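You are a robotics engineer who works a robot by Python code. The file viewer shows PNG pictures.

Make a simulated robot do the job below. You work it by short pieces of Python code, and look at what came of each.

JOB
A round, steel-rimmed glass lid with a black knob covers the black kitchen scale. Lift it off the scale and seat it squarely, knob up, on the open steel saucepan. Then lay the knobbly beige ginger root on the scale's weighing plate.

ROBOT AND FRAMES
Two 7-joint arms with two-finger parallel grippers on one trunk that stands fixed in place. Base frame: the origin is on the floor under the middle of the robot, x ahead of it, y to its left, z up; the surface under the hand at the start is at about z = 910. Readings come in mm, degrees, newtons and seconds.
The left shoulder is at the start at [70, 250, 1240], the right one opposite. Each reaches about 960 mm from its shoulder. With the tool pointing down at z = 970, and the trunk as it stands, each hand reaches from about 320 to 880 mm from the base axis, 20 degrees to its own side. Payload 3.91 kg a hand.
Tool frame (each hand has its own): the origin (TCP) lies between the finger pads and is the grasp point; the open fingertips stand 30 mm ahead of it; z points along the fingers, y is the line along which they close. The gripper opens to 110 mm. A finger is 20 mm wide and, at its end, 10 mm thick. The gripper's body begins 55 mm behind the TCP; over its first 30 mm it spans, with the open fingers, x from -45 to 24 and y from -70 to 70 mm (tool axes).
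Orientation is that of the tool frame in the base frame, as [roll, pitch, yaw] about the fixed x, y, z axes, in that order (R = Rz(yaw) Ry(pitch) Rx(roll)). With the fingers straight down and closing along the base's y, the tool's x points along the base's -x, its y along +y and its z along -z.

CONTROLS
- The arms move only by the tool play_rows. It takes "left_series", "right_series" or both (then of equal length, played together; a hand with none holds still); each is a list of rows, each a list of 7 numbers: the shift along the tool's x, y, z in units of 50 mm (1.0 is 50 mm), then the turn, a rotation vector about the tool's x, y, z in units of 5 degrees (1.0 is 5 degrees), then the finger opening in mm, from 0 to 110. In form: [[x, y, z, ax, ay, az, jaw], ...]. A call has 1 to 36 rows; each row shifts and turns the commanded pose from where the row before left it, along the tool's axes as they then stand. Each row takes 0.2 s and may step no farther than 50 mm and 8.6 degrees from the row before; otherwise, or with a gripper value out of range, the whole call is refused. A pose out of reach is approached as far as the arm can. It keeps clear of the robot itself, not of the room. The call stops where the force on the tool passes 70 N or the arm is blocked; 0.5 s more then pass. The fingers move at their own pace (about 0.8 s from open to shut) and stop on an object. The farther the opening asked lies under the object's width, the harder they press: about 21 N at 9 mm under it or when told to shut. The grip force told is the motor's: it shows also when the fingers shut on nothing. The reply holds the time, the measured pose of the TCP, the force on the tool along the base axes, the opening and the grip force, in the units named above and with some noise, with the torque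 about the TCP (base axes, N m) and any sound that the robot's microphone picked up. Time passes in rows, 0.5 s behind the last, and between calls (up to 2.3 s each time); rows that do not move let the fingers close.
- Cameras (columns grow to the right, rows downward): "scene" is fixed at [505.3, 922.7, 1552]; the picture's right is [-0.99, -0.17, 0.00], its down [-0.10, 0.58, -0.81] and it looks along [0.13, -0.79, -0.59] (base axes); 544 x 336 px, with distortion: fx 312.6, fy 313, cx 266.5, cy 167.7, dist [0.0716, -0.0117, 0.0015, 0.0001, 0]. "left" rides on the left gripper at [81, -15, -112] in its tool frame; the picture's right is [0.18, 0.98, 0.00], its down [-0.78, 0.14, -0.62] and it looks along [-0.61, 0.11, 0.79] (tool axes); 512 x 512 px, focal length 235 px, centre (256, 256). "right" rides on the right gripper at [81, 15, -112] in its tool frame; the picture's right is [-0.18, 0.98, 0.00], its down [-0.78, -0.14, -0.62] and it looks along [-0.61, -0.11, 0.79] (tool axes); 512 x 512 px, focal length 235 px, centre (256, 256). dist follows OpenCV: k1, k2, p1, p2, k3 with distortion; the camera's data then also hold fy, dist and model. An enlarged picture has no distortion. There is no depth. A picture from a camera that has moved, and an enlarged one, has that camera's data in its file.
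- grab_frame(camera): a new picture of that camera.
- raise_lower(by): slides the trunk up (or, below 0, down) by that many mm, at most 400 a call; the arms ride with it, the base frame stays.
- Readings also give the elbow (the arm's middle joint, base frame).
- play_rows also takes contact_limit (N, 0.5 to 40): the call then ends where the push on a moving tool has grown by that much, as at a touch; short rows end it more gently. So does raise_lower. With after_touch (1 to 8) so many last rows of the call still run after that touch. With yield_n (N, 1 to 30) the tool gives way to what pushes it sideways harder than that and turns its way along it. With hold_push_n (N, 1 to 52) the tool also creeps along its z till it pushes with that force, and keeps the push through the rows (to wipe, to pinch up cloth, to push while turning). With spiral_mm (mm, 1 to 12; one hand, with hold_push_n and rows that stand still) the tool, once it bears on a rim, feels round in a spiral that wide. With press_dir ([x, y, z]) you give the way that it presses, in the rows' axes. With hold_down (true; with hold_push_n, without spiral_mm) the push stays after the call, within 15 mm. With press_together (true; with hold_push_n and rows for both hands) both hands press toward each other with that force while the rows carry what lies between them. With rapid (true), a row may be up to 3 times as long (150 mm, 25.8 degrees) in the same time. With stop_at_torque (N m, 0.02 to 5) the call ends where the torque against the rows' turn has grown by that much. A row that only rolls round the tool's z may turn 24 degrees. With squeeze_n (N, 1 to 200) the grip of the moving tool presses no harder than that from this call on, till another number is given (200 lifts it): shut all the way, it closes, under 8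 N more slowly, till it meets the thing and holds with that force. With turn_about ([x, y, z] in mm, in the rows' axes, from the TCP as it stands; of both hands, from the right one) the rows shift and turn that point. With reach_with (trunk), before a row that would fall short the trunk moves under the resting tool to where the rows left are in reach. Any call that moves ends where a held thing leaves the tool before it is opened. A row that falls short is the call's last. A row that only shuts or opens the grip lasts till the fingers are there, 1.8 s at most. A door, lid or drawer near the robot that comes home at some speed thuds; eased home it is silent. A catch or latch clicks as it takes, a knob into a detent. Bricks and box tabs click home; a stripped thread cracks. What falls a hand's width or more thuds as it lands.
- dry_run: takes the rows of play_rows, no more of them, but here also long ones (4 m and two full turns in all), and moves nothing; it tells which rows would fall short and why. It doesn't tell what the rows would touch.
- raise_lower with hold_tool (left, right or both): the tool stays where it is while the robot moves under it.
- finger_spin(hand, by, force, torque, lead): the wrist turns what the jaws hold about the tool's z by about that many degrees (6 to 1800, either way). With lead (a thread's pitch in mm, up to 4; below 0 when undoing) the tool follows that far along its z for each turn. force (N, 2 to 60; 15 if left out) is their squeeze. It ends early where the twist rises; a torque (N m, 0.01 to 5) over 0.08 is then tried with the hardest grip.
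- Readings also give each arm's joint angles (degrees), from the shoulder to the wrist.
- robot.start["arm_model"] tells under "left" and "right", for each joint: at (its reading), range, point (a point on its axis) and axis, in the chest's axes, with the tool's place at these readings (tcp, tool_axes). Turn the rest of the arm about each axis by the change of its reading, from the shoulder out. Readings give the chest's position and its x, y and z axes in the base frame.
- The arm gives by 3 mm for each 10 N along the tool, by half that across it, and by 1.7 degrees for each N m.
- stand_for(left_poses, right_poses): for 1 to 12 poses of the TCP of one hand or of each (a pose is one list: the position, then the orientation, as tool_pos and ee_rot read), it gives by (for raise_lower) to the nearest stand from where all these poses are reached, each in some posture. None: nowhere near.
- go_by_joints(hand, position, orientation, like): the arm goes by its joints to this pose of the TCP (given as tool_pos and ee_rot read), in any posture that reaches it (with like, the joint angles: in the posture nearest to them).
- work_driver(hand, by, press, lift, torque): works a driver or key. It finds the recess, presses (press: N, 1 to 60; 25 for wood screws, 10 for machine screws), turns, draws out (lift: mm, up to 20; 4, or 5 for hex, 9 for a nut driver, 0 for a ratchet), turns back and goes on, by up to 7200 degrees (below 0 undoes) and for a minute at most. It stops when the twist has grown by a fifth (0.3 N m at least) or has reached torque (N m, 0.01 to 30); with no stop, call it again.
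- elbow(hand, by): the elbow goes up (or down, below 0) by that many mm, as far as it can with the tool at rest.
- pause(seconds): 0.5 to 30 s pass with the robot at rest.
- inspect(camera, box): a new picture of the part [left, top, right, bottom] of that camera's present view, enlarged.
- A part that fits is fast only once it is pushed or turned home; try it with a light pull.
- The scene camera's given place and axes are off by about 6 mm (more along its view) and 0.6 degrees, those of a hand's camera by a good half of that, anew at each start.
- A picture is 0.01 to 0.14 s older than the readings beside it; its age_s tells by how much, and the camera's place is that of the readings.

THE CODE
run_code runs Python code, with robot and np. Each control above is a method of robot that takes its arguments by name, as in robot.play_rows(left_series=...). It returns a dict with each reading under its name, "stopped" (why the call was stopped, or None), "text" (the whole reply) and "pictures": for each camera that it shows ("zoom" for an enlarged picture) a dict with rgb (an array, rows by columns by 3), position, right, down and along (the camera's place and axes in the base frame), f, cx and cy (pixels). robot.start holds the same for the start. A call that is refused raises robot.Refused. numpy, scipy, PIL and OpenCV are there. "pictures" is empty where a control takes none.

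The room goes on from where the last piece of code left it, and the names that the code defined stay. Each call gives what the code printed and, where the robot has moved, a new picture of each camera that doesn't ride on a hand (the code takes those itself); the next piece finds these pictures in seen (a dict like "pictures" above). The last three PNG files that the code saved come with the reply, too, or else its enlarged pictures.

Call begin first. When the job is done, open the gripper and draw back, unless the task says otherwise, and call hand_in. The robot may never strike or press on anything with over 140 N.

Request:
begin()

```text
The code runs in /workdir/runs/start0.
time_s: 0.0
left_tool_pos: [537.4, 341.7, 1245.5]
left_ee_rot: [-179.9, -0.1, 180.0]
left_contact_force: [0.1, 0.3, 0.3]
left_wrist_torque: [0.02, 0.04, -0.04]
left_finger_gap: 110.1
left_gripper_force: 0.1
left_joint angles: [97.4, 57.6, -69.0, 103.1, 100.8, -115.2, 48.7]
left_elbow: [297.7, 578.0, 1275.1]
right_tool_pos: [584.5, -106.0, 1169.0]
right_ee_rot: [-179.9, -0.1, -180.0]
right_contact_force: [0.7, 0.3, -0.3]
right_wrist_torque: [-0.02, 0.0, -0.05]
right_finger_gap: 109.9
right_gripper_force: 0.2
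right_joint angles: [84.1, 26.7, -63.6, 96.6, -93.0, 114.1, -112.0]
right_elbow: [435.1, -413.6, 1214.3]
trunk travel left (down, up): [-675.0, 265.0]
chest position: [3.5, 0.8, 1240.1]
chest axes: [[1.0, -0.0002, -0.0041], [0.0002, 1.0, -0.0009], [0.0041, 0.0009, 1.0]]
at 0 s; pictures: scene
```

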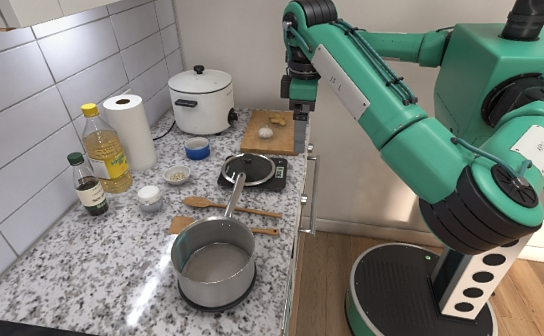

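```python
from PIL import Image
import json
print(robot.start.keys())
def save(p, name):
    Image.fromarray(p['rgb']).save(name)
def info(p):
    return {k:(np.round(v,3).tolist() if k!='rgb' and not isinstance(v,str) else None) for k,v in p.items() if k!='rgb'}
L=robot.grab_frame(camera='left'); R=robot.grab_frame(camera='right')
pl=L['pictures']['left']; pr=R['pictures']['right']
save(pl,'l0.png'); save(pr,'r0.png')
print(info(pl)); print(info(pr))
z=robot.inspect(camera='scene', box=[160,90,330,320])
print(z['pictures'].keys()); pz=z['pictures']['zoom']; print(info(pz), pz['rgb'].shape)
save(pz,'z0.png')
print(robot.start['arm_model'])
```

```text
dict_keys(['stopped', 'text', 'time_s', 'left_tool_pos', 'left_ee_rot', 'left_contact_force', 'left_wrist_torque', 'left_finger_gap', 'left_gripper_force', 'left_joint angles', 'left_elbow', 'right_tool_pos', 'right_ee_rot', 'right_contact_force', 'right_wrist_torque', 'right_finger_gap', 'right_gripper_force', 'right_joint angles', 'right_elbow', 'trunk travel left (down, up)', 'chest position', 'chest axes', 'pictures', 'arm_model'])
{'position': [456.0, 326.8, 1357.7], 'right': [-0.18, 0.984, -0.002], 'down': [0.776, 0.143, 0.614], 'along': [0.605, 0.109, -0.789], 'f': 235.1, 'cx': 256.0, 'cy': 256.0, 'age_s': 0.033}
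{'position': [502.7, -92.3, 1281.3], 'right': [0.18, 0.984, -0.002], 'down': [0.776, -0.141, 0.615], 'along': [0.604, -0.112, -0.789], 'f': 235.1, 'cx': 256.0, 'cy': 256.0, 'age_s': 0.035}
dict_keys(['zoom'])
{'position': [505.3, 922.7, 1552.0], 'right': [-0.986, -0.166, 0.0], 'down': [-0.098, 0.584, -0.806], 'along': [0.134, -0.794, -0.592], 'f': 458.9, 'cx': 302.9, 'cy': 113.4, 'age_s': 0.037} (333, 544, 3)
{'left': {'at': [97.35, 57.58, -69.04, 103.09, 100.75, -115.24, 48.69], 'range': [[-66.0, 170.0], [-23.0, 147.0], [-147.0, 147.0], [2.0, 144.0], [-164.0, 164.0], [-115.0, 115.0], [-172.0, 172.0]], 'point': [[64.9, 173.3, 0.8], [64.9, 248.9, 0.8], [128.7, 350.2, 9.4], [292.2, 576.5, 38.6], [376.3, 510.3, 93.0], [525.9, 339.4, 201.2], [526.3, 339.4, 146.2]], 'axis': [[0.0, -1.0, -0.0009], [-0.132, -0.0009, 0.9912], [-0.5314, -0.8441, -0.0715], [0.4226, -0.191, -0.8859], [-0.5947, 0.6792, -0.4302], [-0.7507, -0.6606, -0.0051], [-0.0065, -0.0003, 1.0]], 'slides': [False, False, False, False, False, False, False], 'tcp': [527.2, 339.5, 11.2], 'tool_axes': [[-1.0, -0.0006, -0.0065], [-0.0006, 1.0, 0.0003], [0.0065, 0.0003, -1.0]]}, 'right': {'at': [84.11, 26.72, -63.55, 96.64, -92.99, 114.12, -111.96], 'range': [[-66.0, 170.0], [-23.0, 147.0], [-147.0, 147.0], [2.0, 144.0], [-164.0, 164.0], [-115.0, 115.0], [-172.0, 172.0]], 'point': [[64.9, -175.5, 0.4], [64.9, -251.1, 0.4], [171.6, -305.0, -10.2], [429.4, -414.9, -26.9], [488.2, -321.8, 21.0], [573.4, -108.9, 124.6], [573.8, -108.9, 69.6]], 'axis': [[0.0, -1.0, -0.0009], [-0.0986, 0.0009, -0.9951], [0.8889, -0.4495, -0.0885], [-0.1109, -0.3986, 0.9104], [0.3387, 0.846, 0.4117], [-0.9273, 0.3743, -0.0064], [0.0072, 0.0008, -1.0]], 'slides': [False, False, False, False, False, False, False], 'tcp': [574.8, -108.8, -65.4],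 'tool_axes': [[-1.0, 0.0004, -0.0072], [0.0004, 1.0, 0.0008], [0.0072, 0.0008, -1.0]]}}
at 0 s; pictures: l0.png, r0.png, z0.png
```

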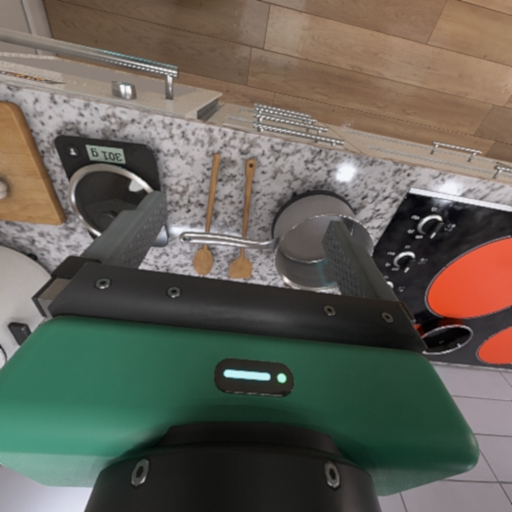

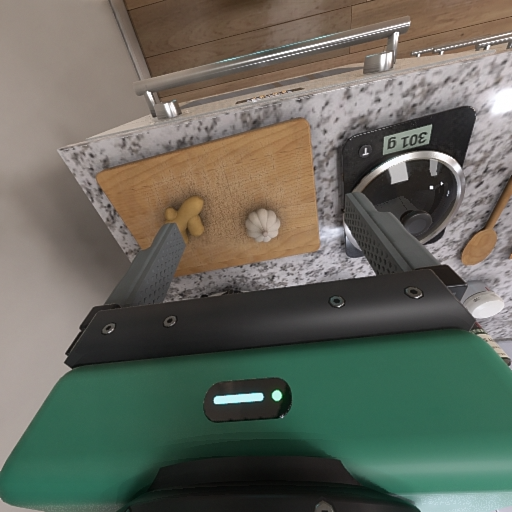

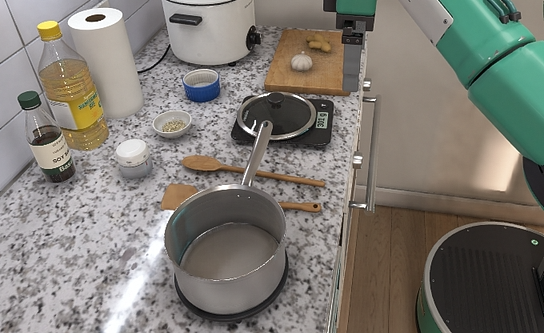

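```python
import cv2
from scipy.spatial.transform import Rotation as Rot
def ray(p,u,v):
    if 'dist' in p and p['dist'] is not None:
        K=np.array([[p['f'],0,p['cx']],[0,p.get('fy',p['f']),p['cy']],[0,0,1]])
        x,y=cv2.undistortPoints(np.array([[[u,v]]],float),K,np.array(p['dist'],float))[0,0]
    else:
        x=(u-p['cx'])/p['f']; y=(v-p['cy'])/p['f']
    d=np.array(p['right'])*x+np.array(p['down'])*y+np.array(p['along'])
    return np.array(p['position'],float), d/np.linalg.norm(d)
def onz(p,u,v,z):
    o,d=ray(p,u,v); return o+d*(z-o[2])/d[2]
def tri(*obs):
    A=np.zeros((3,3)); b=np.zeros(3); rs=[]
    for p,u,v in obs:
        o,d=ray(p,u,v); M=np.eye(3)-np.outer(d,d); A+=M; b+=M@o; rs.append((o,M))
    X=np.linalg.solve(A,b)
    return X,[round(float(np.linalg.norm(M@(X-o))),1) for o,M in rs]
def proj(p,X):
    X=np.atleast_2d(X)-np.array(p['position'])
    c=np.stack([X@np.array(p['right']),X@np.array(p['down']),X@np.array(p['along'])],1)
    x=c[:,0]/c[:,2]; y=c[:,1]/c[:,2]
    if 'dist' in p and p['dist'] is not None:
        k1,k2,p1,p2,k3=p['dist']; r2=x*x+y*y; s=1+k1*r2+k2*r2*r2+k3*r2**3
        x,y=x*s+2*p1*x*y+p2*(r2+2*x*x), y*s+p1*(r2+2*y*y)+2*p2*x*y
    return np.stack([p['cx']+p['f']*x,p['cy']+p.get('fy',p['f'])*y],1)
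def zoom(cam,box,name):
    p=robot.inspect(camera=cam,box=box)['pictures']['zoom']; save(p,name); print(name,p['rgb'].shape,info(p)); return p
zl=zoom('left',[250,160,400,310],'zl.png')
zr=zoom('right',[330,100,490,260],'zr.png')
zs=zoom('scene',[205,100,305,200],'zs.png')
```

```text
zl.png (512, 512, 3) {'position': [456.0, 326.8, 1357.7], 'right': [-0.18, 0.984, -0.002], 'down': [0.776, 0.143, 0.614], 'along': [0.605, 0.109, -0.789], 'f': 802.4, 'cx': 20.5, 'cy': 327.7, 'age_s': 0.033}
zr.png (512, 512, 3) {'position': [502.7, -92.3, 1281.3], 'right': [0.18, 0.984, -0.002], 'down': [0.776, -0.141, 0.615], 'along': [0.604, -0.112, -0.789], 'f': 752.2, 'cx': -236.8, 'cy': 499.2, 'age_s': 0.035}
zs.png (333, 544, 3) {'position': [505.3, 922.7, 1552.0], 'right': [-0.986, -0.166, 0.0], 'down': [-0.098, 0.584, -0.806], 'along': [0.134, -0.794, -0.592], 'f': 1044.2, 'cx': 310.1, 'cy': 225.1, 'age_s': 0.037}
at 0 s; pictures: zl.png, zr.png, zs.png
```

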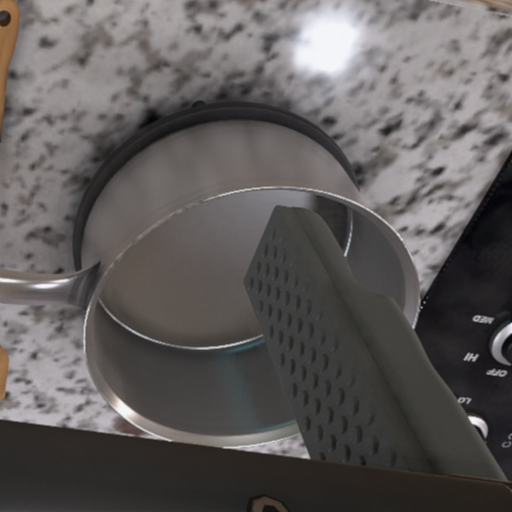

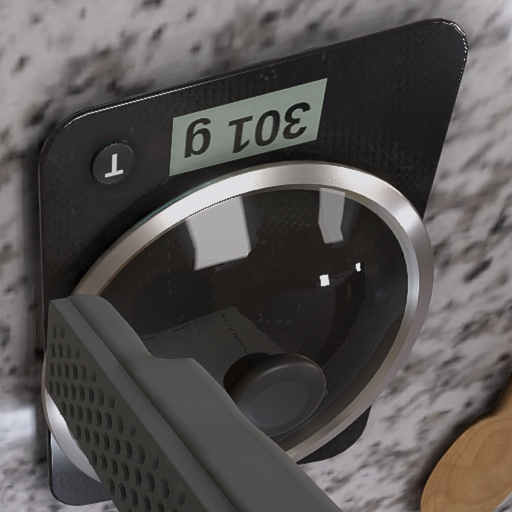

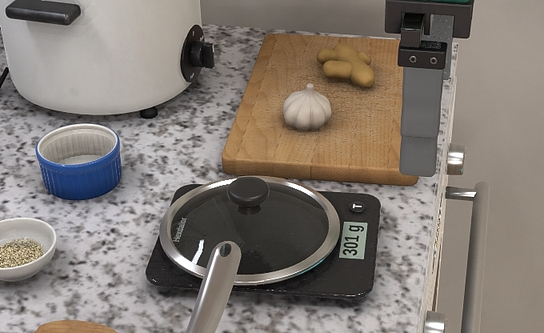

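```python
print('knob',tri((zs,248,187),(zr,283,394)))
print('T',tri((zs,358,207),(zr,113,165)))
print('garlic top',tri((zs,309,86),(pr,263,226)))
print('ginger',tri((zs,344,62),(pr,186,214)))
sc=robot.start['pictures']['scene']; print(info(sc))
zs2=zoom('scene',[160,165,290,320],'zs2.png')
from scipy.optimize import least_squares
def circ_fit(obs,x0):
    # obs list of (p,[(u,v)...]); horizontal circle cx,cy,z,r
    def res(q):
        out=[]
        for p,pts in obs:
            for u,v in pts:
                X=onz(p,u,v,q[2]); out.append(np.hypot(X[0]-q[0],X[1]-q[1])-q[3])
        return out
    s=least_squares(res,x0); return s.x, np.round(s.fun,1)
print(circ_fit([(zs,[(160,232),(250,178),(341,228),(250,285),(200,187),(310,188),(190,272),(310,269)]),(zr,[(300,161),(433,260),(200,186),(100,265),(43,390),(380,385),(390,185)])],[560,50,945,80]))
```

```text
knob (array([707.70420254, 106.22220403, 984.20772086]), [4.4, 4.4])
T (array([609.67153201,  43.35362915, 927.99939182]), [6.8, 6.8])
garlic top (array([ 682.13617953, -114.92097505,  975.20707662]), [0.7, 0.7])
ginger (array([ 657.17843657, -234.12688686,  945.97153367]), [0.6, 0.6])
{'position': [505.3, 922.7, 1552.0], 'right': [-0.986, -0.166, 0.0], 'down': [-0.098, 0.584, -0.806], 'along': [0.134, -0.794, -0.592], 'f': 312.6, 'cx': 266.5, 'cy': 167.7, 'fy': 313.0, 'dist': [0.072, -0.012, 0.002, 0.0, 0.0], 'model': None, 'age_s': 0.037}
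zs2.png (333, 544, 3) {'position': [505.3, 922.7, 1552.0], 'right': [-0.986, -0.166, 0.0], 'down': [-0.098, 0.584, -0.806], 'along': [0.134, -0.794, -0.592], 'f': 684.1, 'cx': 361.8, 'cy': 5.8, 'age_s': 0.037}
(array([708.01784449, 107.96713401, 934.92640675,  88.11150425]), array([-3.6, -1.5,  7. ,  3.8, -1.7,  5.3, -1. ,  5.4, -6.5, -0.9, -5.4,
       -3.8,  5.1,  3.3, -5.4]))
at 0 s; pictures: zs2.png
```

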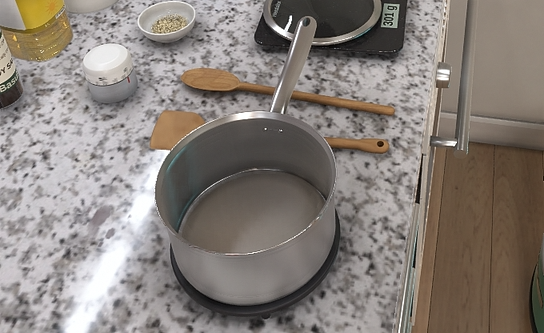

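```python
state=dict(robot.start)
jaw={'left':110,'right':110}
def upd(r):
    for k,v in r.items():
        if k!='pictures': state[k]=v
    return r
def pose(h):
    return np.array(state[h+'_tool_pos'],float), Rot.from_euler('xyz',state[h+'_ee_rot'],degrees=True)
def Rdown(yaw=0,pitch=0):
    # yaw about base z from default; pitch about tool y
    return Rot.from_euler('z',yaw,degrees=True)*Rot.from_euler('xyz',[180,0,180],degrees=True)*Rot.from_euler('y',pitch,degrees=True)
def rows_to(h,pos=None,R=None,j=None,step=30,astep=6,n=None,start=None,ease=True):
    p0,R0=pose(h) if start is None else start
    pos=p0 if pos is None else np.array(pos,float); R=R0 if R is None else R
    j=jaw[h] if j is None else j
    rv=(R0.inv()*R).as_rotvec()
    k=1.5 if ease else 1
    if n is None: n=int(max(1,np.ceil(k*np.linalg.norm(pos-p0)/step),np.ceil(k*np.degrees(np.linalg.norm(rv))/astep)))
    rows=[]; pp,Rp=p0,R0
    for i in range(1,n+1):
        t=i/n; s=(3*t*t-2*t**3) if ease else t
        pi=p0+(pos-p0)*s; Ri=R0*Rot.from_rotvec(rv*s)
        d=Rp.inv().apply(pi-pp)/50; a=np.degrees((Rp.inv()*Ri).as_rotvec())/5
        rows.append([float(x) for x in (*d,*a,j)]); pp,Rp=pi,Ri
    return rows
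def show(h):
    print(h,'pos',state[h+'_tool_pos'],'rot',state[h+'_ee_rot'],'F',state[h+'_contact_force'],'T',state[h+'_wrist_torque'],'gap',state[h+'_finger_gap'],'grip',state[h+'_gripper_force'],'stop',state['stopped'])
def move(h,pos=None,R=None,j=None,step=30,astep=6,n=None,ease=True,**kw):
    rows=rows_to(h,pos,R,j,step,astep,n,ease=ease)
    if j is not None: jaw[h]=j
    for i in range(0,len(rows),36):
        r=upd(robot.play_rows(**{h+'_series':rows[i:i+36]},**kw))
        if r['stopped']: print(r['text']); break
    show(h); return r
def dry(h,pos,R):
    r=robot.dry_run(**{h+'_series':rows_to(h,pos,R,ease=False,step=45,astep=8)}); print(r['text'])
def grab(cam,name=None):
    r=upd(robot.grab_frame(camera=cam)); p=r['pictures'][cam]
    if name: save(p,name)
    return p
dry('left',[660,470,1170],Rdown())
dry('right',[650,-230,1110],Rdown())
print(robot.stand_for(left_poses=[[708,107,975,180,0,180],[690,490,1060,180,0,180],[690,490,1150,180,0,180]],right_poses=[[657,-234,940,180,0,180],[708,107,950,180,0,180]])['text'])
for u,v in [(0,28),(60,14),(122,0)]:
    print([np.round(onz(sc,u,v,z)) for z in (1350,1400,1450)])
print(circ_fit([(zs2,[(155,188),(250,113),(336,178),(240,252),(190,130),(310,126),(180,238),(310,228)]),(zl,[(270,187),(419,290),(230,444),(85,340),(150,225),(380,220),(120,410)])],[690,490,1010,80]))
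```

```text
every row is in reach
every row is in reach
by: -100.0
[array([1297.,  186., 1350.]), array([1101.,  368., 1400.]), array([ 905.,  551., 1450.])]
[array([1279.,   -2., 1350.]), array([1088.,  227., 1400.]), array([ 896.,  456., 1450.])]
[array([1240., -276., 1350.]), array([1059.,   21., 1400.]), array([ 877.,  317., 1450.])]
(array([ 697.01777934,  497.75634554, 1012.15757971,   88.77487131]), array([-3.1, -4.1,  4.1,  0.2, -0.7,  1.6, -0.9,  6. , -4.2, -1.2,  3.2,
        1.6, -0.8, -4.5,  2.9]))
at 0 s; pictures: scene
```

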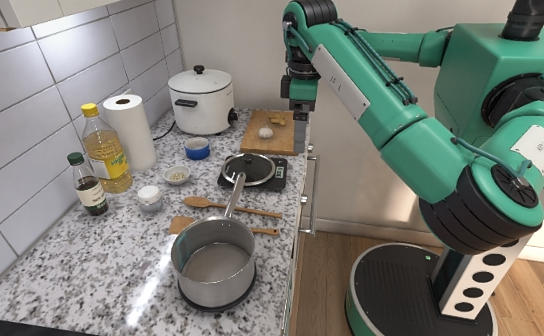

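```python
print('counter corner',onz(pr,58,150,910), 'far', onz(pr,130,260,910))
print('wall base',onz(pr,120,30,0),onz(pr,140,75,0), onz(pr,112,10,100))
print('wall base scene',onz(sc,320,233,0),onz(sc,420,245,0))
r=move('left',[690,490,1170],Rdown())
print(state['left_elbow'],state['left_joint angles'],state['chest position'])
p1=grab('left','p1.png')
```

```text
counter corner [ 538.58585771 -398.00404476  910.        ] far [ 751.53096655 -398.50369742  910.        ]
wall base [ 274.22731663 -599.02577407    0.        ] [ 419.40238342 -588.6227556     0.        ] [ 240.18996173 -560.1631191   100.        ]
wall base scene [ 3.94502584e+02 -5.11087186e+02  2.27373675e-13] [-212.92696272 -523.38987612    0.        ]
left pos [685.4, 488.5, 1171.6] rot [-179.9, -0.1, 180.0] F [0.0, 0.0, 0.1] T [0.05, 0.03, 0.04] gap 110.1 grip 0.0 stop None
[328.1, 553.9, 1281.0] [98.7, 52.4, -85.0, 66.2, 90.1, -102.8, 14.0] [6.0, 1.0, 1240.8]
at 4 s; pictures: scene, p1.png
```

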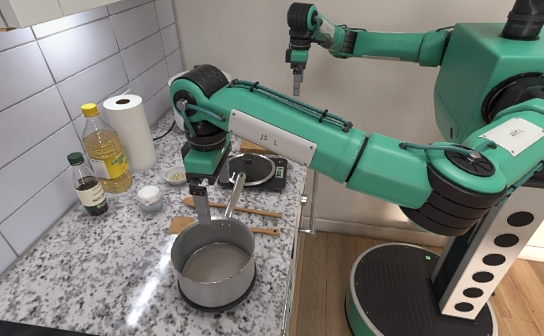

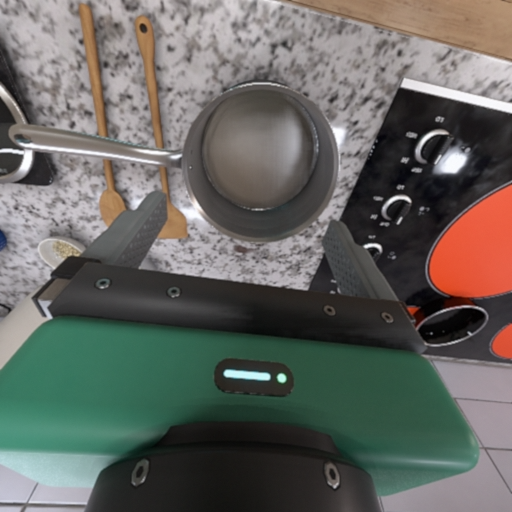

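```python
upd(robot.pause(seconds=0.5)); show('left')
a1=zoom('left',[170,70,350,250],'a1.png')
r=move('left',[640,400,1150],Rdown())
upd(robot.pause(seconds=0.5)); show('left')
p2=grab('left','p2.png')
c=proj(p2,[697,498,1012])[0]; print(c)
a2=zoom('left',[int(c[0]-100),int(c[1]-100),int(c[0]+100),int(c[1]+100)],'a2.png')
```

```text
left pos [686.8, 487.8, 1171.7] rot [-179.9, -0.2, 180.0] F [-0.2, -0.4, 0.8] T [0.02, 0.03, 0.01] gap 110.1 grip 0.0 stop None
a1.png (512, 512, 3) {'position': [606.5, 473.0, 1285.1], 'right': [-0.178, 0.984, -0.003], 'down': [0.777, 0.142, 0.614], 'along': [0.604, 0.107, -0.79], 'f': 668.7, 'cx': 244.6, 'cy': 529.1, 'age_s': 0.02}
left pos [641.6, 400.4, 1148.3] rot [179.9, 0.1, -179.8] F [0.5, -0.1, 0.0] T [0.03, 0.04, 0.04] gap 110.1 grip 0.1 stop None
left pos [641.6, 400.7, 1148.3] rot [180.0, 0.1, -179.8] F [0.9, -0.1, -0.5] T [0.01, 0.0, -0.01] gap 110.1 grip 0.0 stop None
[324.3542032  230.32340077]
a2.png (512, 512, 3) {'position': [560.5, 387.0, 1261.1], 'right': [-0.179, 0.984, 0.0], 'down': [0.775, 0.141, 0.616], 'along': [0.606, 0.111, -0.788], 'f': 601.8, 'cx': 81.9, 'cy': 322.6, 'age_s': 0.05}
at 6 s; pictures: scene, a1.png, p2.png, a2.png
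```

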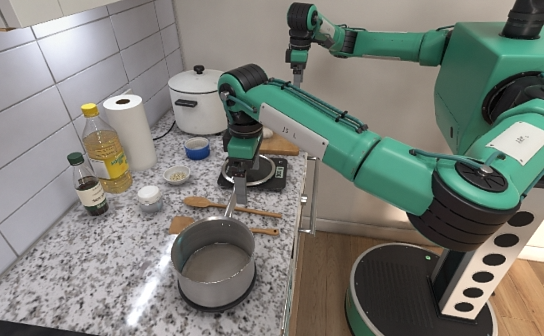

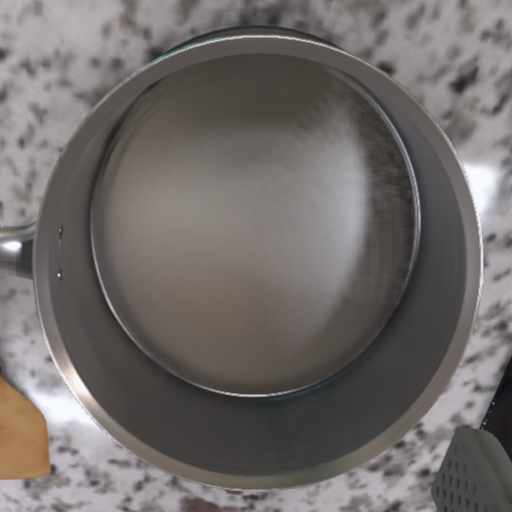

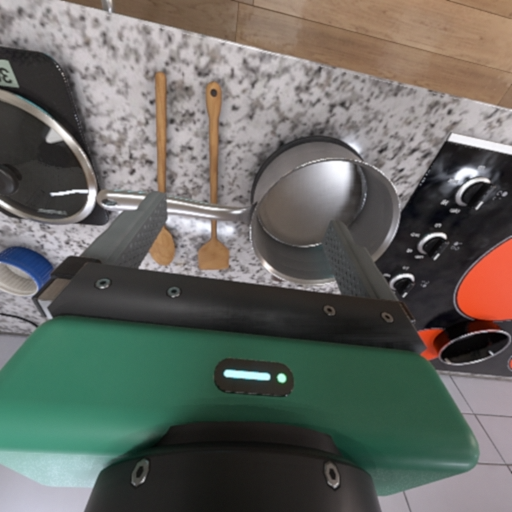

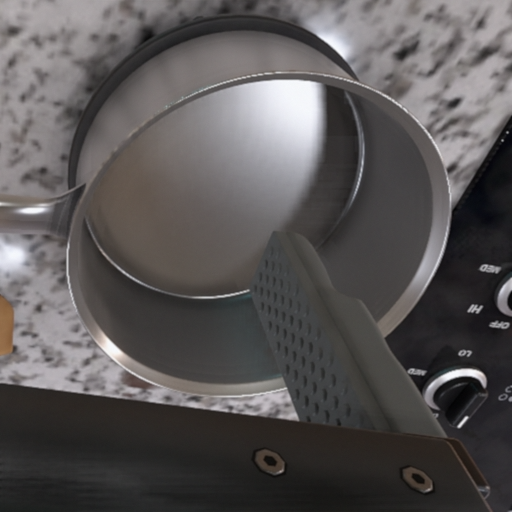

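```python
rim1=[(255,36),(483,258),(255,489),(34,260),(100,101),(410,95),(100,430),(420,418),(170,54),(340,49)]
rim2=[(280,72),(451,205),(67,270),(230,396),(130,137),(200,91),(390,100),(420,297),(110,357)]
rim0=[(270,187),(419,290),(230,444),(85,340),(150,225),(380,220),(120,410)]
print(circ_fit([(a1,rim1),(a2,rim2)],[690,490,1010,80]))
print(circ_fit([(a1,rim1),(a2,rim2),(zl,rim0)],[690,490,1010,80]))
print('handle end',tri((p1,19,137),(p2,110,201),(pl,187,238)))
r=move('left',[690,130,1150],Rdown())
upd(robot.pause(seconds=0.5)); show('left')
p3=grab('left','p3.png')
c=proj(p3,[708,107,950])[0]; print(c)
b1=zoom('left',[int(c[0]-85),int(c[1]-85),int(c[0]+85),int(c[1]+85)],'b1.png')
```

```text
(array([ 698.41387247,  494.17452908, 1019.10915265,   88.00119086]), array([-0.4,  0.1, -0. ,  0.1,  0.3, -0.6,  2.1,  0.1, -0.1, -0.1,  0.4,
        0.7, -0.2, -1.3, -0.6,  0.1,  0. ,  0.2, -0.8]))
(array([ 698.52139455,  494.7540203 , 1017.35106314,   88.22869009]), array([-0.5, -0.2,  0.8,  0.8,  0.6, -0.9,  3.1,  0.3,  0.1, -0.2, -0.1,
        0.8,  0.2,  0. , -0.9, -0.3, -0.4,  0.9,  0.2, -0. ,  0.8, -2.6,
       -1. ,  1.2, -0.4, -2.3]))
handle end (array([ 695.37788531,  250.99113313, 1026.14920994]), [2.1, 1.4, 1.6])
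left pos [690.3, 131.6, 1149.8] rot [180.0, 0.0, -179.8] F [-0.4, 0.2, -0.7] T [0.05, -0.01, -0.06] gap 110.1 grip 0.1 stop None
left pos [690.4, 131.7, 1150.2] rot [180.0, 0.1, -179.8] F [0.8, -1.1, 0.2] T [0.01, 0.0, 0.02] gap 110.1 grip 0.2 stop None
[234.83920219 165.41302187]
b1.png (512, 512, 3) {'position': [609.0, 116.1, 1262.2], 'right': [-0.179, 0.984, 0.002], 'down': [0.774, 0.14, 0.617], 'along': [0.607, 0.112, -0.787], 'f': 708.0, 'cx': 322.3, 'cy': 530.1, 'age_s': 0.021}
at 10 s; pictures: scene, p3.png, b1.png
```

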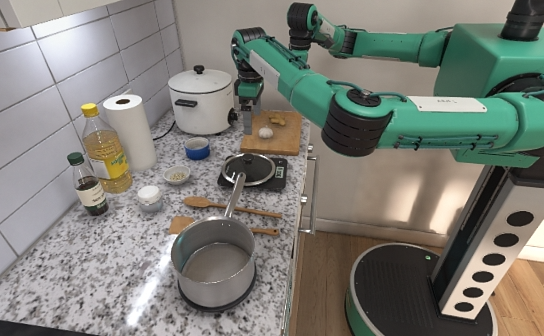

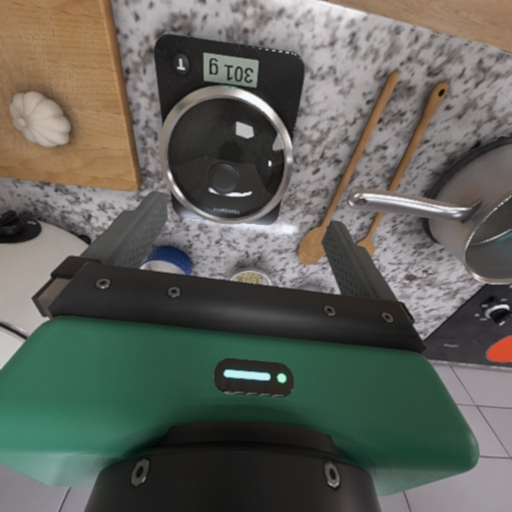

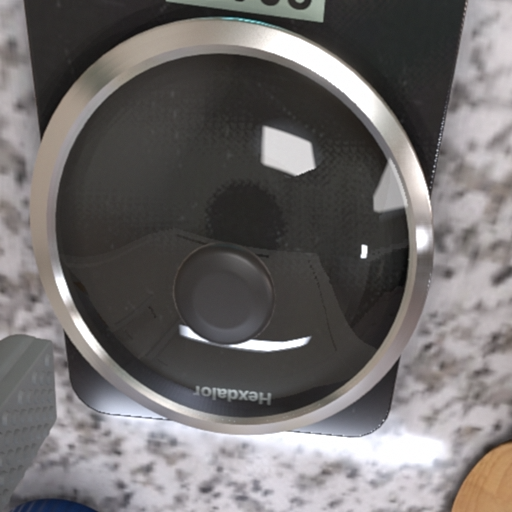

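```python
r=move('left',[650,107,1060],Rdown(0,0))
upd(robot.pause(seconds=0.5)); show('left')
p4=grab('left','p4.png')
c=proj(p4,[708,100,950])[0]; print(c)
b2=zoom('left',[int(c[0]-110),int(c[1]-110),int(c[0]+110),int(c[1]+110)],'b2.png')
zs3=zoom('scene',[215,140,291,196],'zs3.png')
```

```text
left pos [648.5, 108.9, 1060.5] rot [179.7, 0.1, 179.7] F [0.0, -0.3, -0.1] T [-0.01, -0.04, -0.01] gap 110.1 grip 0.1 stop None
left pos [648.5, 108.9, 1060.7] rot [179.7, 0.0, 179.7] F [-0.2, -0.2, 0.0] T [-0.02, -0.02, 0.03] gap 110.1 grip 0.1 stop None
[240.60709703 229.75800751]
b2.png (512, 512, 3) {'position': [569.0, 92.4, 1173.5], 'right': [-0.172, 0.985, 0.003], 'down': [0.775, 0.134, 0.617], 'along': [0.608, 0.108, -0.787], 'f': 547.1, 'cx': 293.2, 'cy': 318.8, 'age_s': 0.048}
zs3.png (333, 544, 3) {'position': [505.3, 922.7, 1552.0], 'right': [-0.986, -0.166, 0.0], 'down': [-0.098, 0.584, -0.806], 'along': [0.134, -0.794, -0.592], 'f': 1860.2, 'cx': 351.9, 'cy': 164.6, 'age_s': 0.018}
at 13 s; pictures: scene, p4.png, b2.png, zs3.png
```

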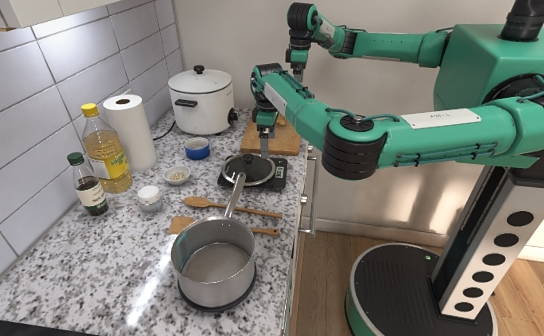

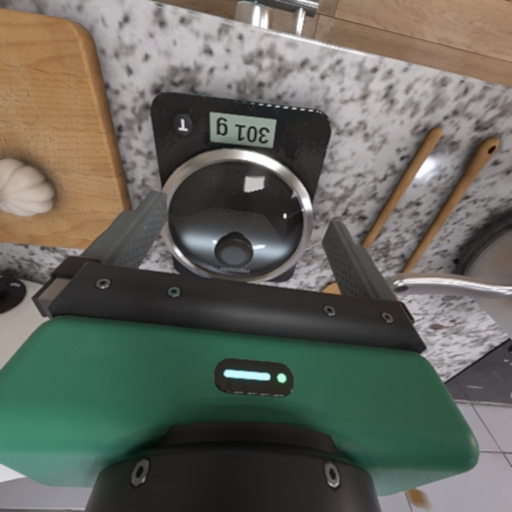

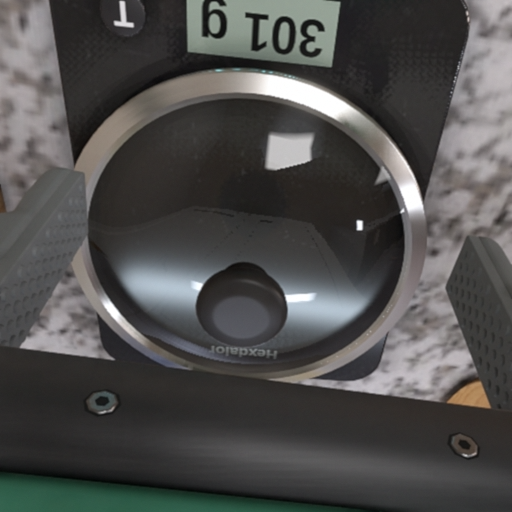

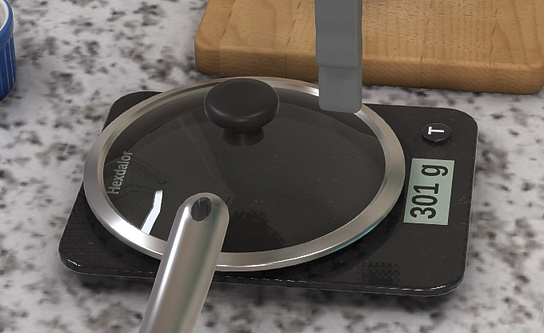

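```python
lr1=[(225,18),(433,240),(245,433),(30,225),(100,58),(350,70),(100,378),(380,382),(410,150),(45,135)]
lr2=[(240,69),(427,240),(100,131),(350,103),(400,160),(380,331),(100,314),(160,84),(320,373)]
print('lid rim',circ_fit([(b1,lr1),(b2,lr2)],[708,100,945,88]))
kn1=[(174,293),(274,295),(224,243),(224,344)]
kn2=[(196,309),(287,310),(242,347),(241,272)]
print('knob',circ_fit([(b1,kn1),(b2,kn2)],[708,100,975,20]))
print('knob top',tri((b1,223,298),(b2,240,318)), tri((b1,223,298),(b2,240,318),(zr,283,394)),tri((b1,223,298),(b2,240,318),(zs3,242,97)))
print('T',tri((p3,181,64),(p4,183,124)),tri((p3,181,64),(p4,183,124),(zr,113,165)))
print('disp corner',tri((p3,203,53),(p4,209,112)), tri((p3,259,60),(p4,277,119)), tri((p3,204,82),(p4,211,141)))
for uv in [(155,35),(305,53),(173,218),(278,226)]: print(np.round(onz(p3,*uv,930)))
zz=np.array([960,965,970,975,980,985,990])
print(proj(zs3,np.stack([np.full(7,708),np.full(7,100),zz],1)))
```

```text
lid rim (array([717.25127657,  95.41178491, 936.15126957,  89.25570061]), array([ 0.8,  0.9, -1.4, -0.4,  0.3,  0.4,  1.1,  1.6,  0.1, -0.6,  0. ,
        0.8, -1. ,  0.1, -1.7, -2.5,  0.7,  0.1,  0.6]))
knob (array([713.93113876,  96.09701438, 985.53914321,  19.93389104]), array([-0.7,  0.2,  0.2,  0.2,  0.1, -0.8,  0.4,  0.4]))
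knob top (array([712.76003712,  95.92588299, 991.44947451]), [0.7, 0.7]) (array([706.70141748,  96.8440831 , 998.69695136]), [2.9, 1.7, 3.6]) (array([713.45867389,  96.44416956, 980.71317548]), [3.1, 6.4, 9.4])
T (array([617.25340877,  34.6300221 , 930.83518624]), [0.5, 0.5]) (array([614.96859196,  37.6207147 , 940.91566567]), [2.0, 1.1, 2.5])
disp corner (array([603.8563255 ,  57.42303739, 929.40467531]), [0.7, 0.7]) (array([598.79543814, 118.0041314 , 928.68242162]), [0.4, 0.4]) (array([629.19882058,  58.99610185, 922.38245851]), [0.2, 0.2])
[598.   9. 930.]
[584. 166. 930.]
[813.  20. 930.]
[798. 188. 930.]
[[238.15525662 122.1615645 ]
 [237.82766579 114.75284987]
 [237.49818255 107.301337  ]
 [237.16679046  99.80665397]
 [236.83347288  92.26842453]
 [236.49821297  84.68626805]
 [236.16099373  77.05979945]]
at 13 s; pictures: none, as the robot has not moved
```

```python
dry('left',[714,96,997],Rdown())
r=move('left',[714,96,1060],Rdown(),j=70,step=20)
r=move('left',[714,96,1030],Rdown(),step=15)
upd(robot.pause(seconds=0.5)); show('left'); print(state['left_joint angles'],state['chest position'])
p5=grab('left','p5.png')
c=proj(p5,[714,96,985])[0]; print(c)
b3=zoom('left',[int(c[0]-80),int(c[1]-80),int(c[0]+80),int(c[1]+80)],'b3.png')
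zs4=zoom('scene',[215,130,291,196],'zs4.png')
```

```text
every row is in reach
left pos [712.3, 94.6, 1061.1] rot [179.9, -0.1, 179.9] F [0.3, 0.2, -0.1] T [0.0, 0.0, 0.0] gap 70.1 grip 0.0 stop None
left pos [716.6, 95.2, 1028.6] rot [179.9, -0.1, 179.9] F [-0.9, 0.1, -0.1] T [0.02, 0.0, 0.0] gap 70.1 grip 0.0 stop None
left pos [716.5, 95.3, 1028.6] rot [179.9, -0.1, 179.9] F [-0.4, -0.4, -0.3] T [0.04, -0.01, 0.02] gap 70.1 grip 0.0 stop None
[88.7, 19.3, -90.2, 68.7, 89.0, -88.8, 49.4] [5.5, 0.3, 1238.0]
[259.24156859 212.53689533]
b3.png (512, 512, 3) {'position': [634.8, 79.7, 1140.0], 'right': [-0.176, 0.984, -0.002], 'down': [0.775, 0.14, 0.616], 'along': [0.606, 0.107, -0.788], 'f': 752.2, 'cx': 246.4, 'cy': 396.8, 'age_s': 0.047}
zs4.png (333, 544, 3) {'position': [505.3, 922.7, 1552.0], 'right': [-0.986, -0.166, 0.0], 'down': [-0.098, 0.584, -0.806], 'along': [0.134, -0.794, -0.592], 'f': 1580.0, 'cx': 339.9, 'cy': 190.0, 'age_s': 0.018}
at 16 s; pictures: scene, p5.png, b3.png, zs4.png
```

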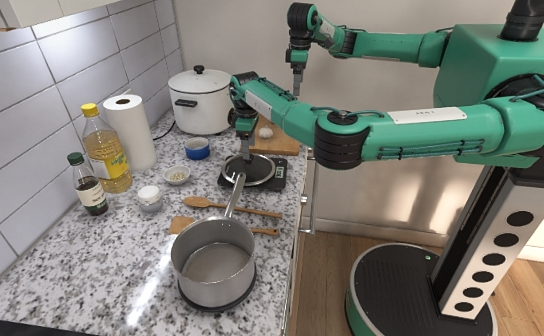

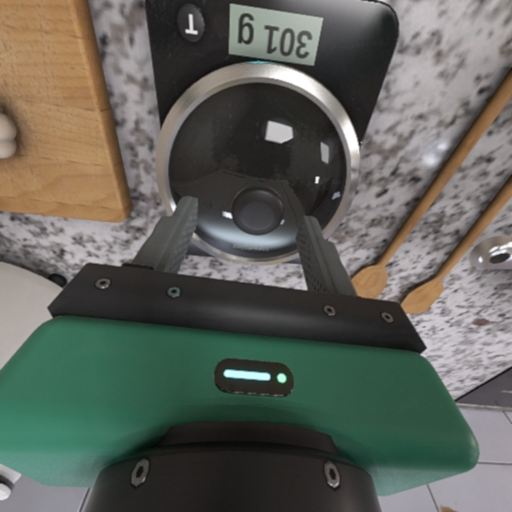

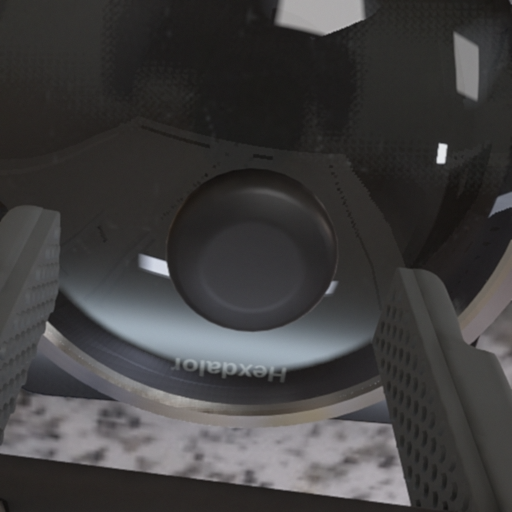

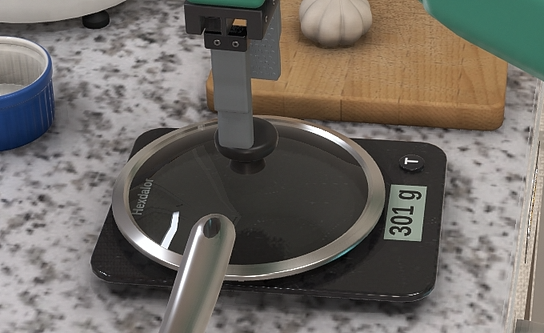

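```python
P,Rm=pose('left')
for sx in (10,-10):
    for sy in (-35,35):
        print(sx,sy,proj(b3,P+Rm.apply([sx,sy,30])))
kn3=[(167,248),(338,252),(252,169),(252,331),(192,192),(313,193),(192,308),(313,308)]
print('knob',circ_fit([(b1,kn1),(b2,kn2),(b3,kn3)],[708,100,975,20]))
print('knob top',tri((b1,223,298),(b2,240,318),(b3,251,266)))
lr3=[(156,160),(262,62),(360,170),(255,264),(200,80),(325,88)]
print('lid rim',circ_fit([(b1,lr1),(b2,lr2),(p5,lr3)],[708,100,945,88]))
print(proj(zs4,[P+Rm.apply([sx,35,30]) for sx in (10,-10)]), proj(zs4,[[714,96,988]]))
```

```text
10 -35 [[ 91.86373139 227.89637222]]
10 35 [[422.41498904 282.44202501]]
-10 -35 [[ 87.04139813 310.95013219]]
-10 35 [[394.499451   358.04961646]]
knob (array([714.30228296,  95.52435565, 984.3949946 ,  20.04217956]), array([-1.2,  0.6,  0.1,  0.3, -0.4, -0.3,  1. , -0.2, -0. , -0.9,  0.8,
        0. ,  0.7, -0.1,  0.1, -0.5]))
knob top (array([713.76334677,  95.45498951, 989.73041235]), [1.1, 0.5, 0.8])
lid rim (array([717.21813529,  95.4558139 , 935.6659841 ,  89.23850029]), array([ 0.8,  0.9, -1.1, -0.2,  0.4,  0.4,  1.4,  1.8,  0. , -0.4, -0.1,
        0.9, -1. , -0.1, -1.8, -2.2,  1.2,  0. ,  1.1, -0.3,  0.1,  0.4,
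       -1.9,  0. , -0.4]))
[[232.90369641 130.90813151]
 [201.63466682 127.9299906 ]] [[233.94912445 113.98204894]]
at 16 s; pictures: none, as the robot has not moved
```

```python
r=move('left',[718,101,1028],Rdown(),step=10)
r=move('left',[718,101,999],Rdown(),step=10,contact_limit=4)
upd(robot.pause(seconds=0.5)); show('left')
p6=grab('left','p6.png')
b4=zoom('left',[170,160,330,320],'b4.png')
zs5=zoom('scene',[215,135,291,196],'zs5.png')
```

```text
left pos [717.5, 100.6, 1028.4] rot [-180.0, -0.1, 179.9] F [-0.5, 0.1, 0.7] T [0.02, 0.02, 0.01] gap 70.1 grip 0.1 stop None
left pos [719.1, 101.5, 998.7] rot [-179.6, 0.4, -179.5] F [-0.6, 0.5, 0.4] T [0.05, -0.05, 0.0] gap 70.1 grip 0.1 stop None
left pos [719.2, 101.6, 999.1] rot [-179.6, 0.4, -179.5] F [0.0, -0.2, -0.8] T [-0.01, -0.01, -0.04] gap 70.1 grip 0.0 stop None
b4.png (512, 512, 3) {'position': [637.2, 87.0, 1109.8], 'right': [-0.186, 0.983, -0.007], 'down': [0.771, 0.15, 0.619], 'along': [0.609, 0.109, -0.785], 'f': 752.2, 'cx': 275.2, 'cy': 307.2, 'age_s': 0.041}
zs5.png (333, 544, 3) {'position': [505.3, 922.7, 1552.0], 'right': [-0.986, -0.166, 0.0], 'down': [-0.098, 0.584, -0.806], 'along': [0.134, -0.794, -0.592], 'f': 1707.6, 'cx': 345.3, 'cy': 178.5, 'age_s': 0.044}
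at 19 s; pictures: scene, p6.png, b4.png, zs5.png
```

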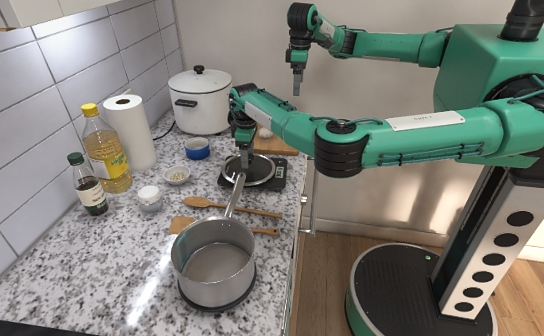

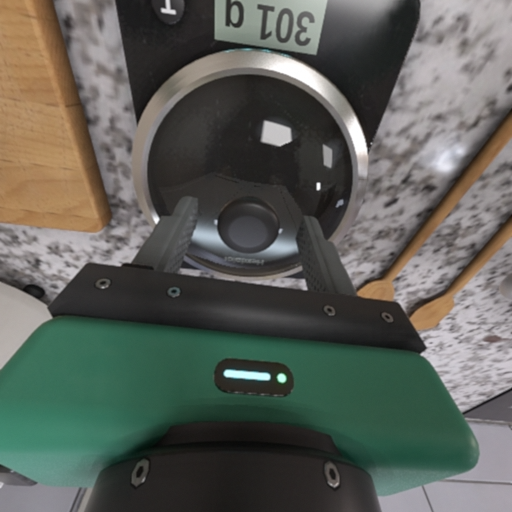

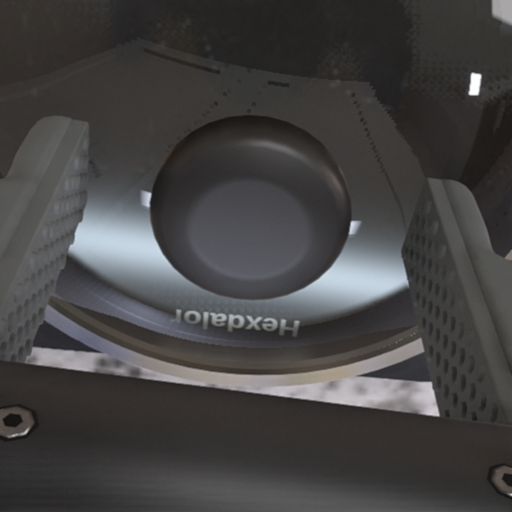

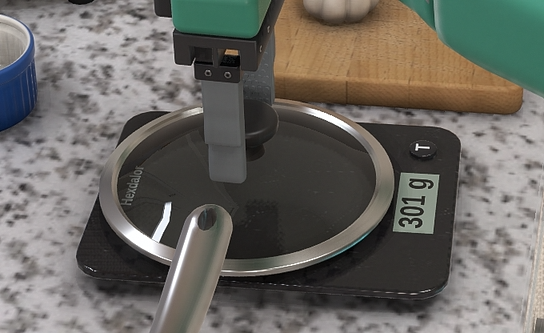

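```python
def corr(p,dr=5.7,dd=3.2):
    q=dict(p); q['position']=np.array(p['position'])+dr*np.array(p['right'])+dd*np.array(p['down']); return q
P,Rm=pose('left')
for sx in (10,-10):
    for sy in (-35,35):
        print(sx,sy,proj(corr(b4),P+Rm.apply([sx,sy,30])))
kn4=[(150,205),(352,210),(250,116),(250,299),(180,143),(324,146),(180,274),(322,274)]
q,e=circ_fit([(corr(b1),kn1),(corr(b2),kn2),(corr(b3),kn3),(corr(b4),kn4)],[708,100,975,20]); print(q,e)
print(Rm.inv().apply(q[:3]-P))
X,e=tri((corr(b1),223,298),(corr(b2),240,318),(corr(b3),251,266),(corr(b4),249,230)); print(X,e, Rm.inv().apply(X-P))
print(circ_fit([(corr(b1),lr1),(corr(b2),lr2),(corr(p5),lr3)],[708,100,945,88]))
print(circ_fit([(corr(a1),rim1),(corr(a2),rim2)],[690,490,1010,80]))
```

```text
10 -35 [[ 85.18232842 122.48374223]]
10 35 [[418.3142084  177.18371714]]
-10 -35 [[ 82.95587746 207.14460695]]
-10 35 [[392.76846853 254.23075136]]
[715.76772446 101.63757394 985.73846291  20.11232946] [-1.1  0.4 -0.2  0.5 -0.3 -0.4  1.5 -0.7  0.  -1.   0.5  0.4  0.5 -0.4
  0.4 -0.3 -0.7 -0.2  1.2 -0.4  0.2  0.8 -0.3 -0.5]
[ 3.5250137   0.16063358 13.33645665]
[715.25521074 101.51809388 991.3673636 ] [1.0, 0.7, 0.8, 0.5] [3.99924122e+00 6.31244258e-03 7.70504812e+00]
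(array([718.6618179 , 101.50777063, 937.72439614,  89.21095653]), array([ 0.8,  0.9, -1.1, -0.2,  0.4,  0.4,  1.4,  1.8,  0. , -0.4, -0.1,
        0.9, -1. , -0.1, -1.8, -2.2,  1.2, -0. ,  1.1, -0.3,  0.1,  0.4,
       -1.9,  0. , -0.4]))
(array([ 699.88120463,  500.23931873, 1021.06548999,   88.00194993]), array([-0.5,  0.1, -0. ,  0.1,  0.3, -0.6,  2.1,  0.1, -0.1, -0.1,  0.4,
        0.7, -0.2, -1.3, -0.6,  0.1,  0. ,  0.2, -0.8]))
at 19 s; pictures: none, as the robot has not moved
```

```python
r=move('left',[717,101.5,997],Rdown(),n=3,contact_limit=4)
def grip(h,j,n=3,**kw):
    jaw[h]=j
    r=upd(robot.play_rows(**{h+'_series':[[0,0,0,0,0,0,j]]*n},**kw)); show(h); return r
r=grip('left',48,2)
b5=zoom('left',[170,160,330,320],'b5.png')
r=grip('left',20,4)
print(r['text'])
p7=grab('left','p7.png')
zs6=zoom('scene',[215,135,291,196],'zs6.png')
```

```text
left pos [716.1, 101.5, 996.0] rot [179.9, 0.1, 179.9] F [0.3, -0.3, 0.9] T [-0.04, 0.01, 0.0] gap 70.1 grip 0.0 stop None
left pos [715.8, 101.4, 995.8] rot [179.9, 0.1, 179.9] F [0.2, -0.2, -0.2] T [0.03, 0.01, -0.04] gap 48.1 grip 0.2 stop None
b5.png (512, 512, 3) {'position': [634.6, 85.5, 1107.9], 'right': [-0.174, 0.985, 0.002], 'down': [0.776, 0.136, 0.616], 'along': [0.606, 0.109, -0.788], 'f': 752.2, 'cx': 275.2, 'cy': 307.2, 'age_s': 0.034}
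left pos [715.9, 100.0, 997.7] rot [179.9, 0.0, 179.9] F [0.4, -0.4, 0.7] T [-0.01, 0.01, 0.01] gap 40.6 grip 21.3 stop None
time_s: 21.6
left_tool_pos: [715.9, 100.0, 997.7]
left_ee_rot: [179.9, 0.0, 179.9]
left_contact_force: [0.4, -0.4, 0.7]
left_mean force: [0.03, 0.26, 0.09]
left_wrist_torque: [-0.01, 0.01, 0.01]
left_finger_gap: 40.6
left_gripper_force: 21.3
left_joint angles: [86.1, 19.6, -90.6, 68.4, 87.0, -86.8, 48.8]
left_elbow: [451.9, 365.8, 1213.5]
right_tool_pos: [584.4, -107.7, 1169.6]
right_ee_rot: [-180.0, -0.1, -180.0]
right_contact_force: [-0.8, 0.0, -0.9]
right_mean force: [-0.18, 0.26, -0.25]
right_wrist_torque: [0.01, 0.04, 0.0]
right_finger_gap: 109.9
right_gripper_force: 0.0
right_joint angles: [84.3, 26.7, -63.5, 96.7, -92.8, 114.3, -111.8]
right_elbow: [435.6, -415.4, 1211.9]
left joints allow a turn about the tool's z of: [220.0, -120.0]
trunk travel left (down, up): [-675.0, 265.0]
chest position: [5.5, 0.3, 1238.0]
chest axes: [[1.0, 0.0, -0.0048], [0.0, 1.0, 0.0001], [0.0048, -0.0001, 1.0]]
zs6.png (333, 544, 3) {'position': [505.3, 922.7, 1552.0], 'right': [-0.986, -0.166, 0.0], 'down': [-0.098, 0.584, -0.806], 'along': [0.134, -0.794, -0.592], 'f': 1707.6, 'cx': 345.3, 'cy': 178.5, 'age_s': 0.026}
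at 22 s; pictures: scene, b5.png, p7.png, zs6.png
```

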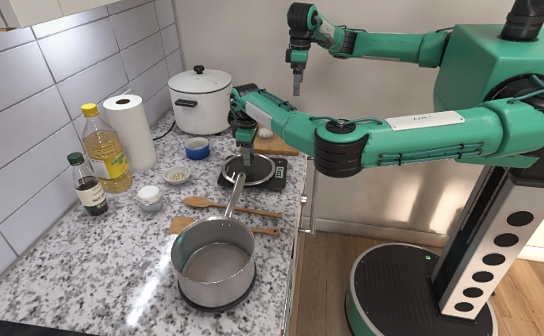

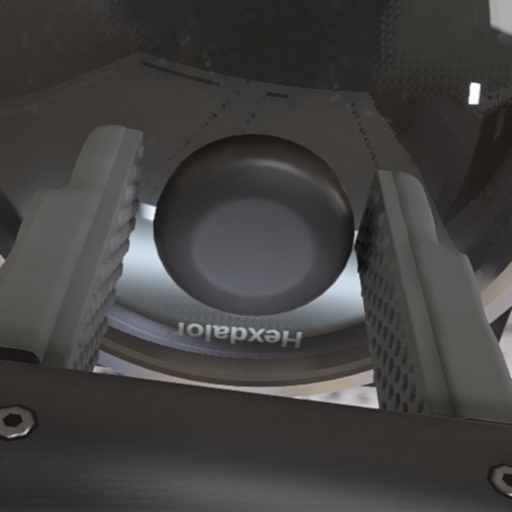

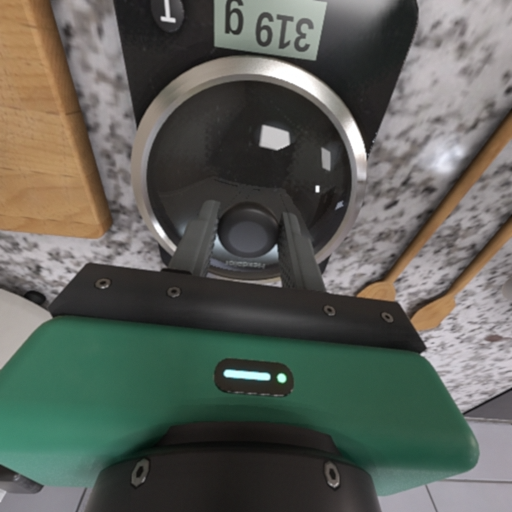

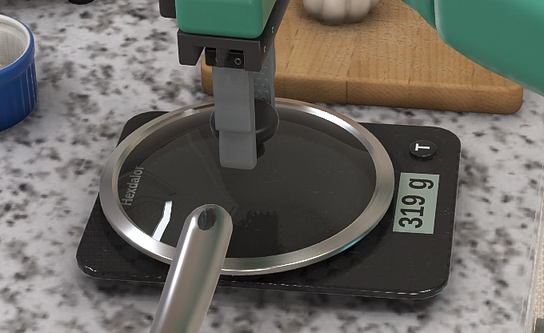

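```python
grasp_pose=pose('left')
r=move('left',[716,100,1020],Rdown(),n=5)
upd(robot.pause(seconds=0.5)); show('left'); print(state.get('left_mean force'))
p8=grab('left','p8.png')
r=move('left',[716,100,1150],Rdown(),step=20)
upd(robot.pause(seconds=0.5)); show('left'); print(state.get('left_mean force'))
p9=grab('left','p9.png')
zs7=zoom('scene',[195,90,305,200],'zs7.png')
```

```text
left pos [715.9, 100.2, 1018.1] rot [179.9, 0.1, 179.9] F [-0.1, 0.4, 0.0] T [-0.03, -0.02, 0.02] gap 40.9 grip 0.1 stop None
left pos [716.5, 101.2, 1017.2] rot [179.9, 0.0, 179.9] F [-0.1, -0.7, 0.5] T [0.04, 0.04, 0.0] gap 19.9 grip 0.1 stop None
[0.02, 0.01, 0.24]
time_s: 24.4
left_tool_pos: [716.9, 100.8, 1017.0]
left_ee_rot: [179.9, 0.0, 179.9]
left_contact_force: [0.5, 0.4, 0.0]
left_wrist_torque: [0.0, 0.04, -0.02]
left_finger_gap: 19.9
left_gripper_force: 0.0
left_joint angles: [87.8, 19.7, -90.6, 68.8, 88.3, -87.9, 49.0]
left_elbow: [452.5, 365.7, 1223.8]
right_tool_pos: [584.6, -107.7, 1169.5]
right_ee_rot: [-180.0, -0.1, -180.0]
right_contact_force: [-0.7, -0.1, 0.8]
right_wrist_torque: [-0.02, 0.02, -0.02]
right_finger_gap: 109.9
right_gripper_force: 0.0
right_joint angles: [84.2, 26.7, -63.5, 96.7, -92.8, 114.3, -111.8]
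right_elbow: [435.6, -415.4, 1211.9]
left joints allow a turn about the tool's z of: [220.0, -120.0]
trunk travel left (down, up): [-674.0, 266.0]
chest position: [6.4, -0.2, 1238.9]
chest axes: [[1.0, 0.0, -0.0049], [0.0, 1.0, 0.0002], [0.0049, -0.0002, 1.0]]
stopped in row 2 (left hand): the held thing left the tool; the commanded pose is now the measured one
left pos [716.9, 100.8, 1017.0] rot [179.9, 0.0, 179.9] F [0.5, 0.4, 0.0] T [0.0, 0.04, -0.02] gap 19.9 grip 0.0 stop stopped in row 2 (left hand): the held thing left the tool; the commanded pose is now the measured one
left pos [716.8, 100.8, 1017.2] rot [179.9, 0.0, 179.9] F [-1.0, -0.3, 0.0] T [-0.02, 0.02, 0.01] gap 19.9 grip 0.1 stop None
[-0.07, -0.06, 0.06]
zs7.png (333, 544, 3) {'position': [505.3, 922.7, 1552.0], 'right': [-0.986, -0.166, 0.0], 'down': [-0.098, 0.584, -0.806], 'along': [0.134, -0.794, -0.592], 'f': 949.6, 'cx': 321.7, 'cy': 234.9, 'age_s': 0.015}
at 25 s; pictures: scene, p8.png, p9.png, zs7.png
```

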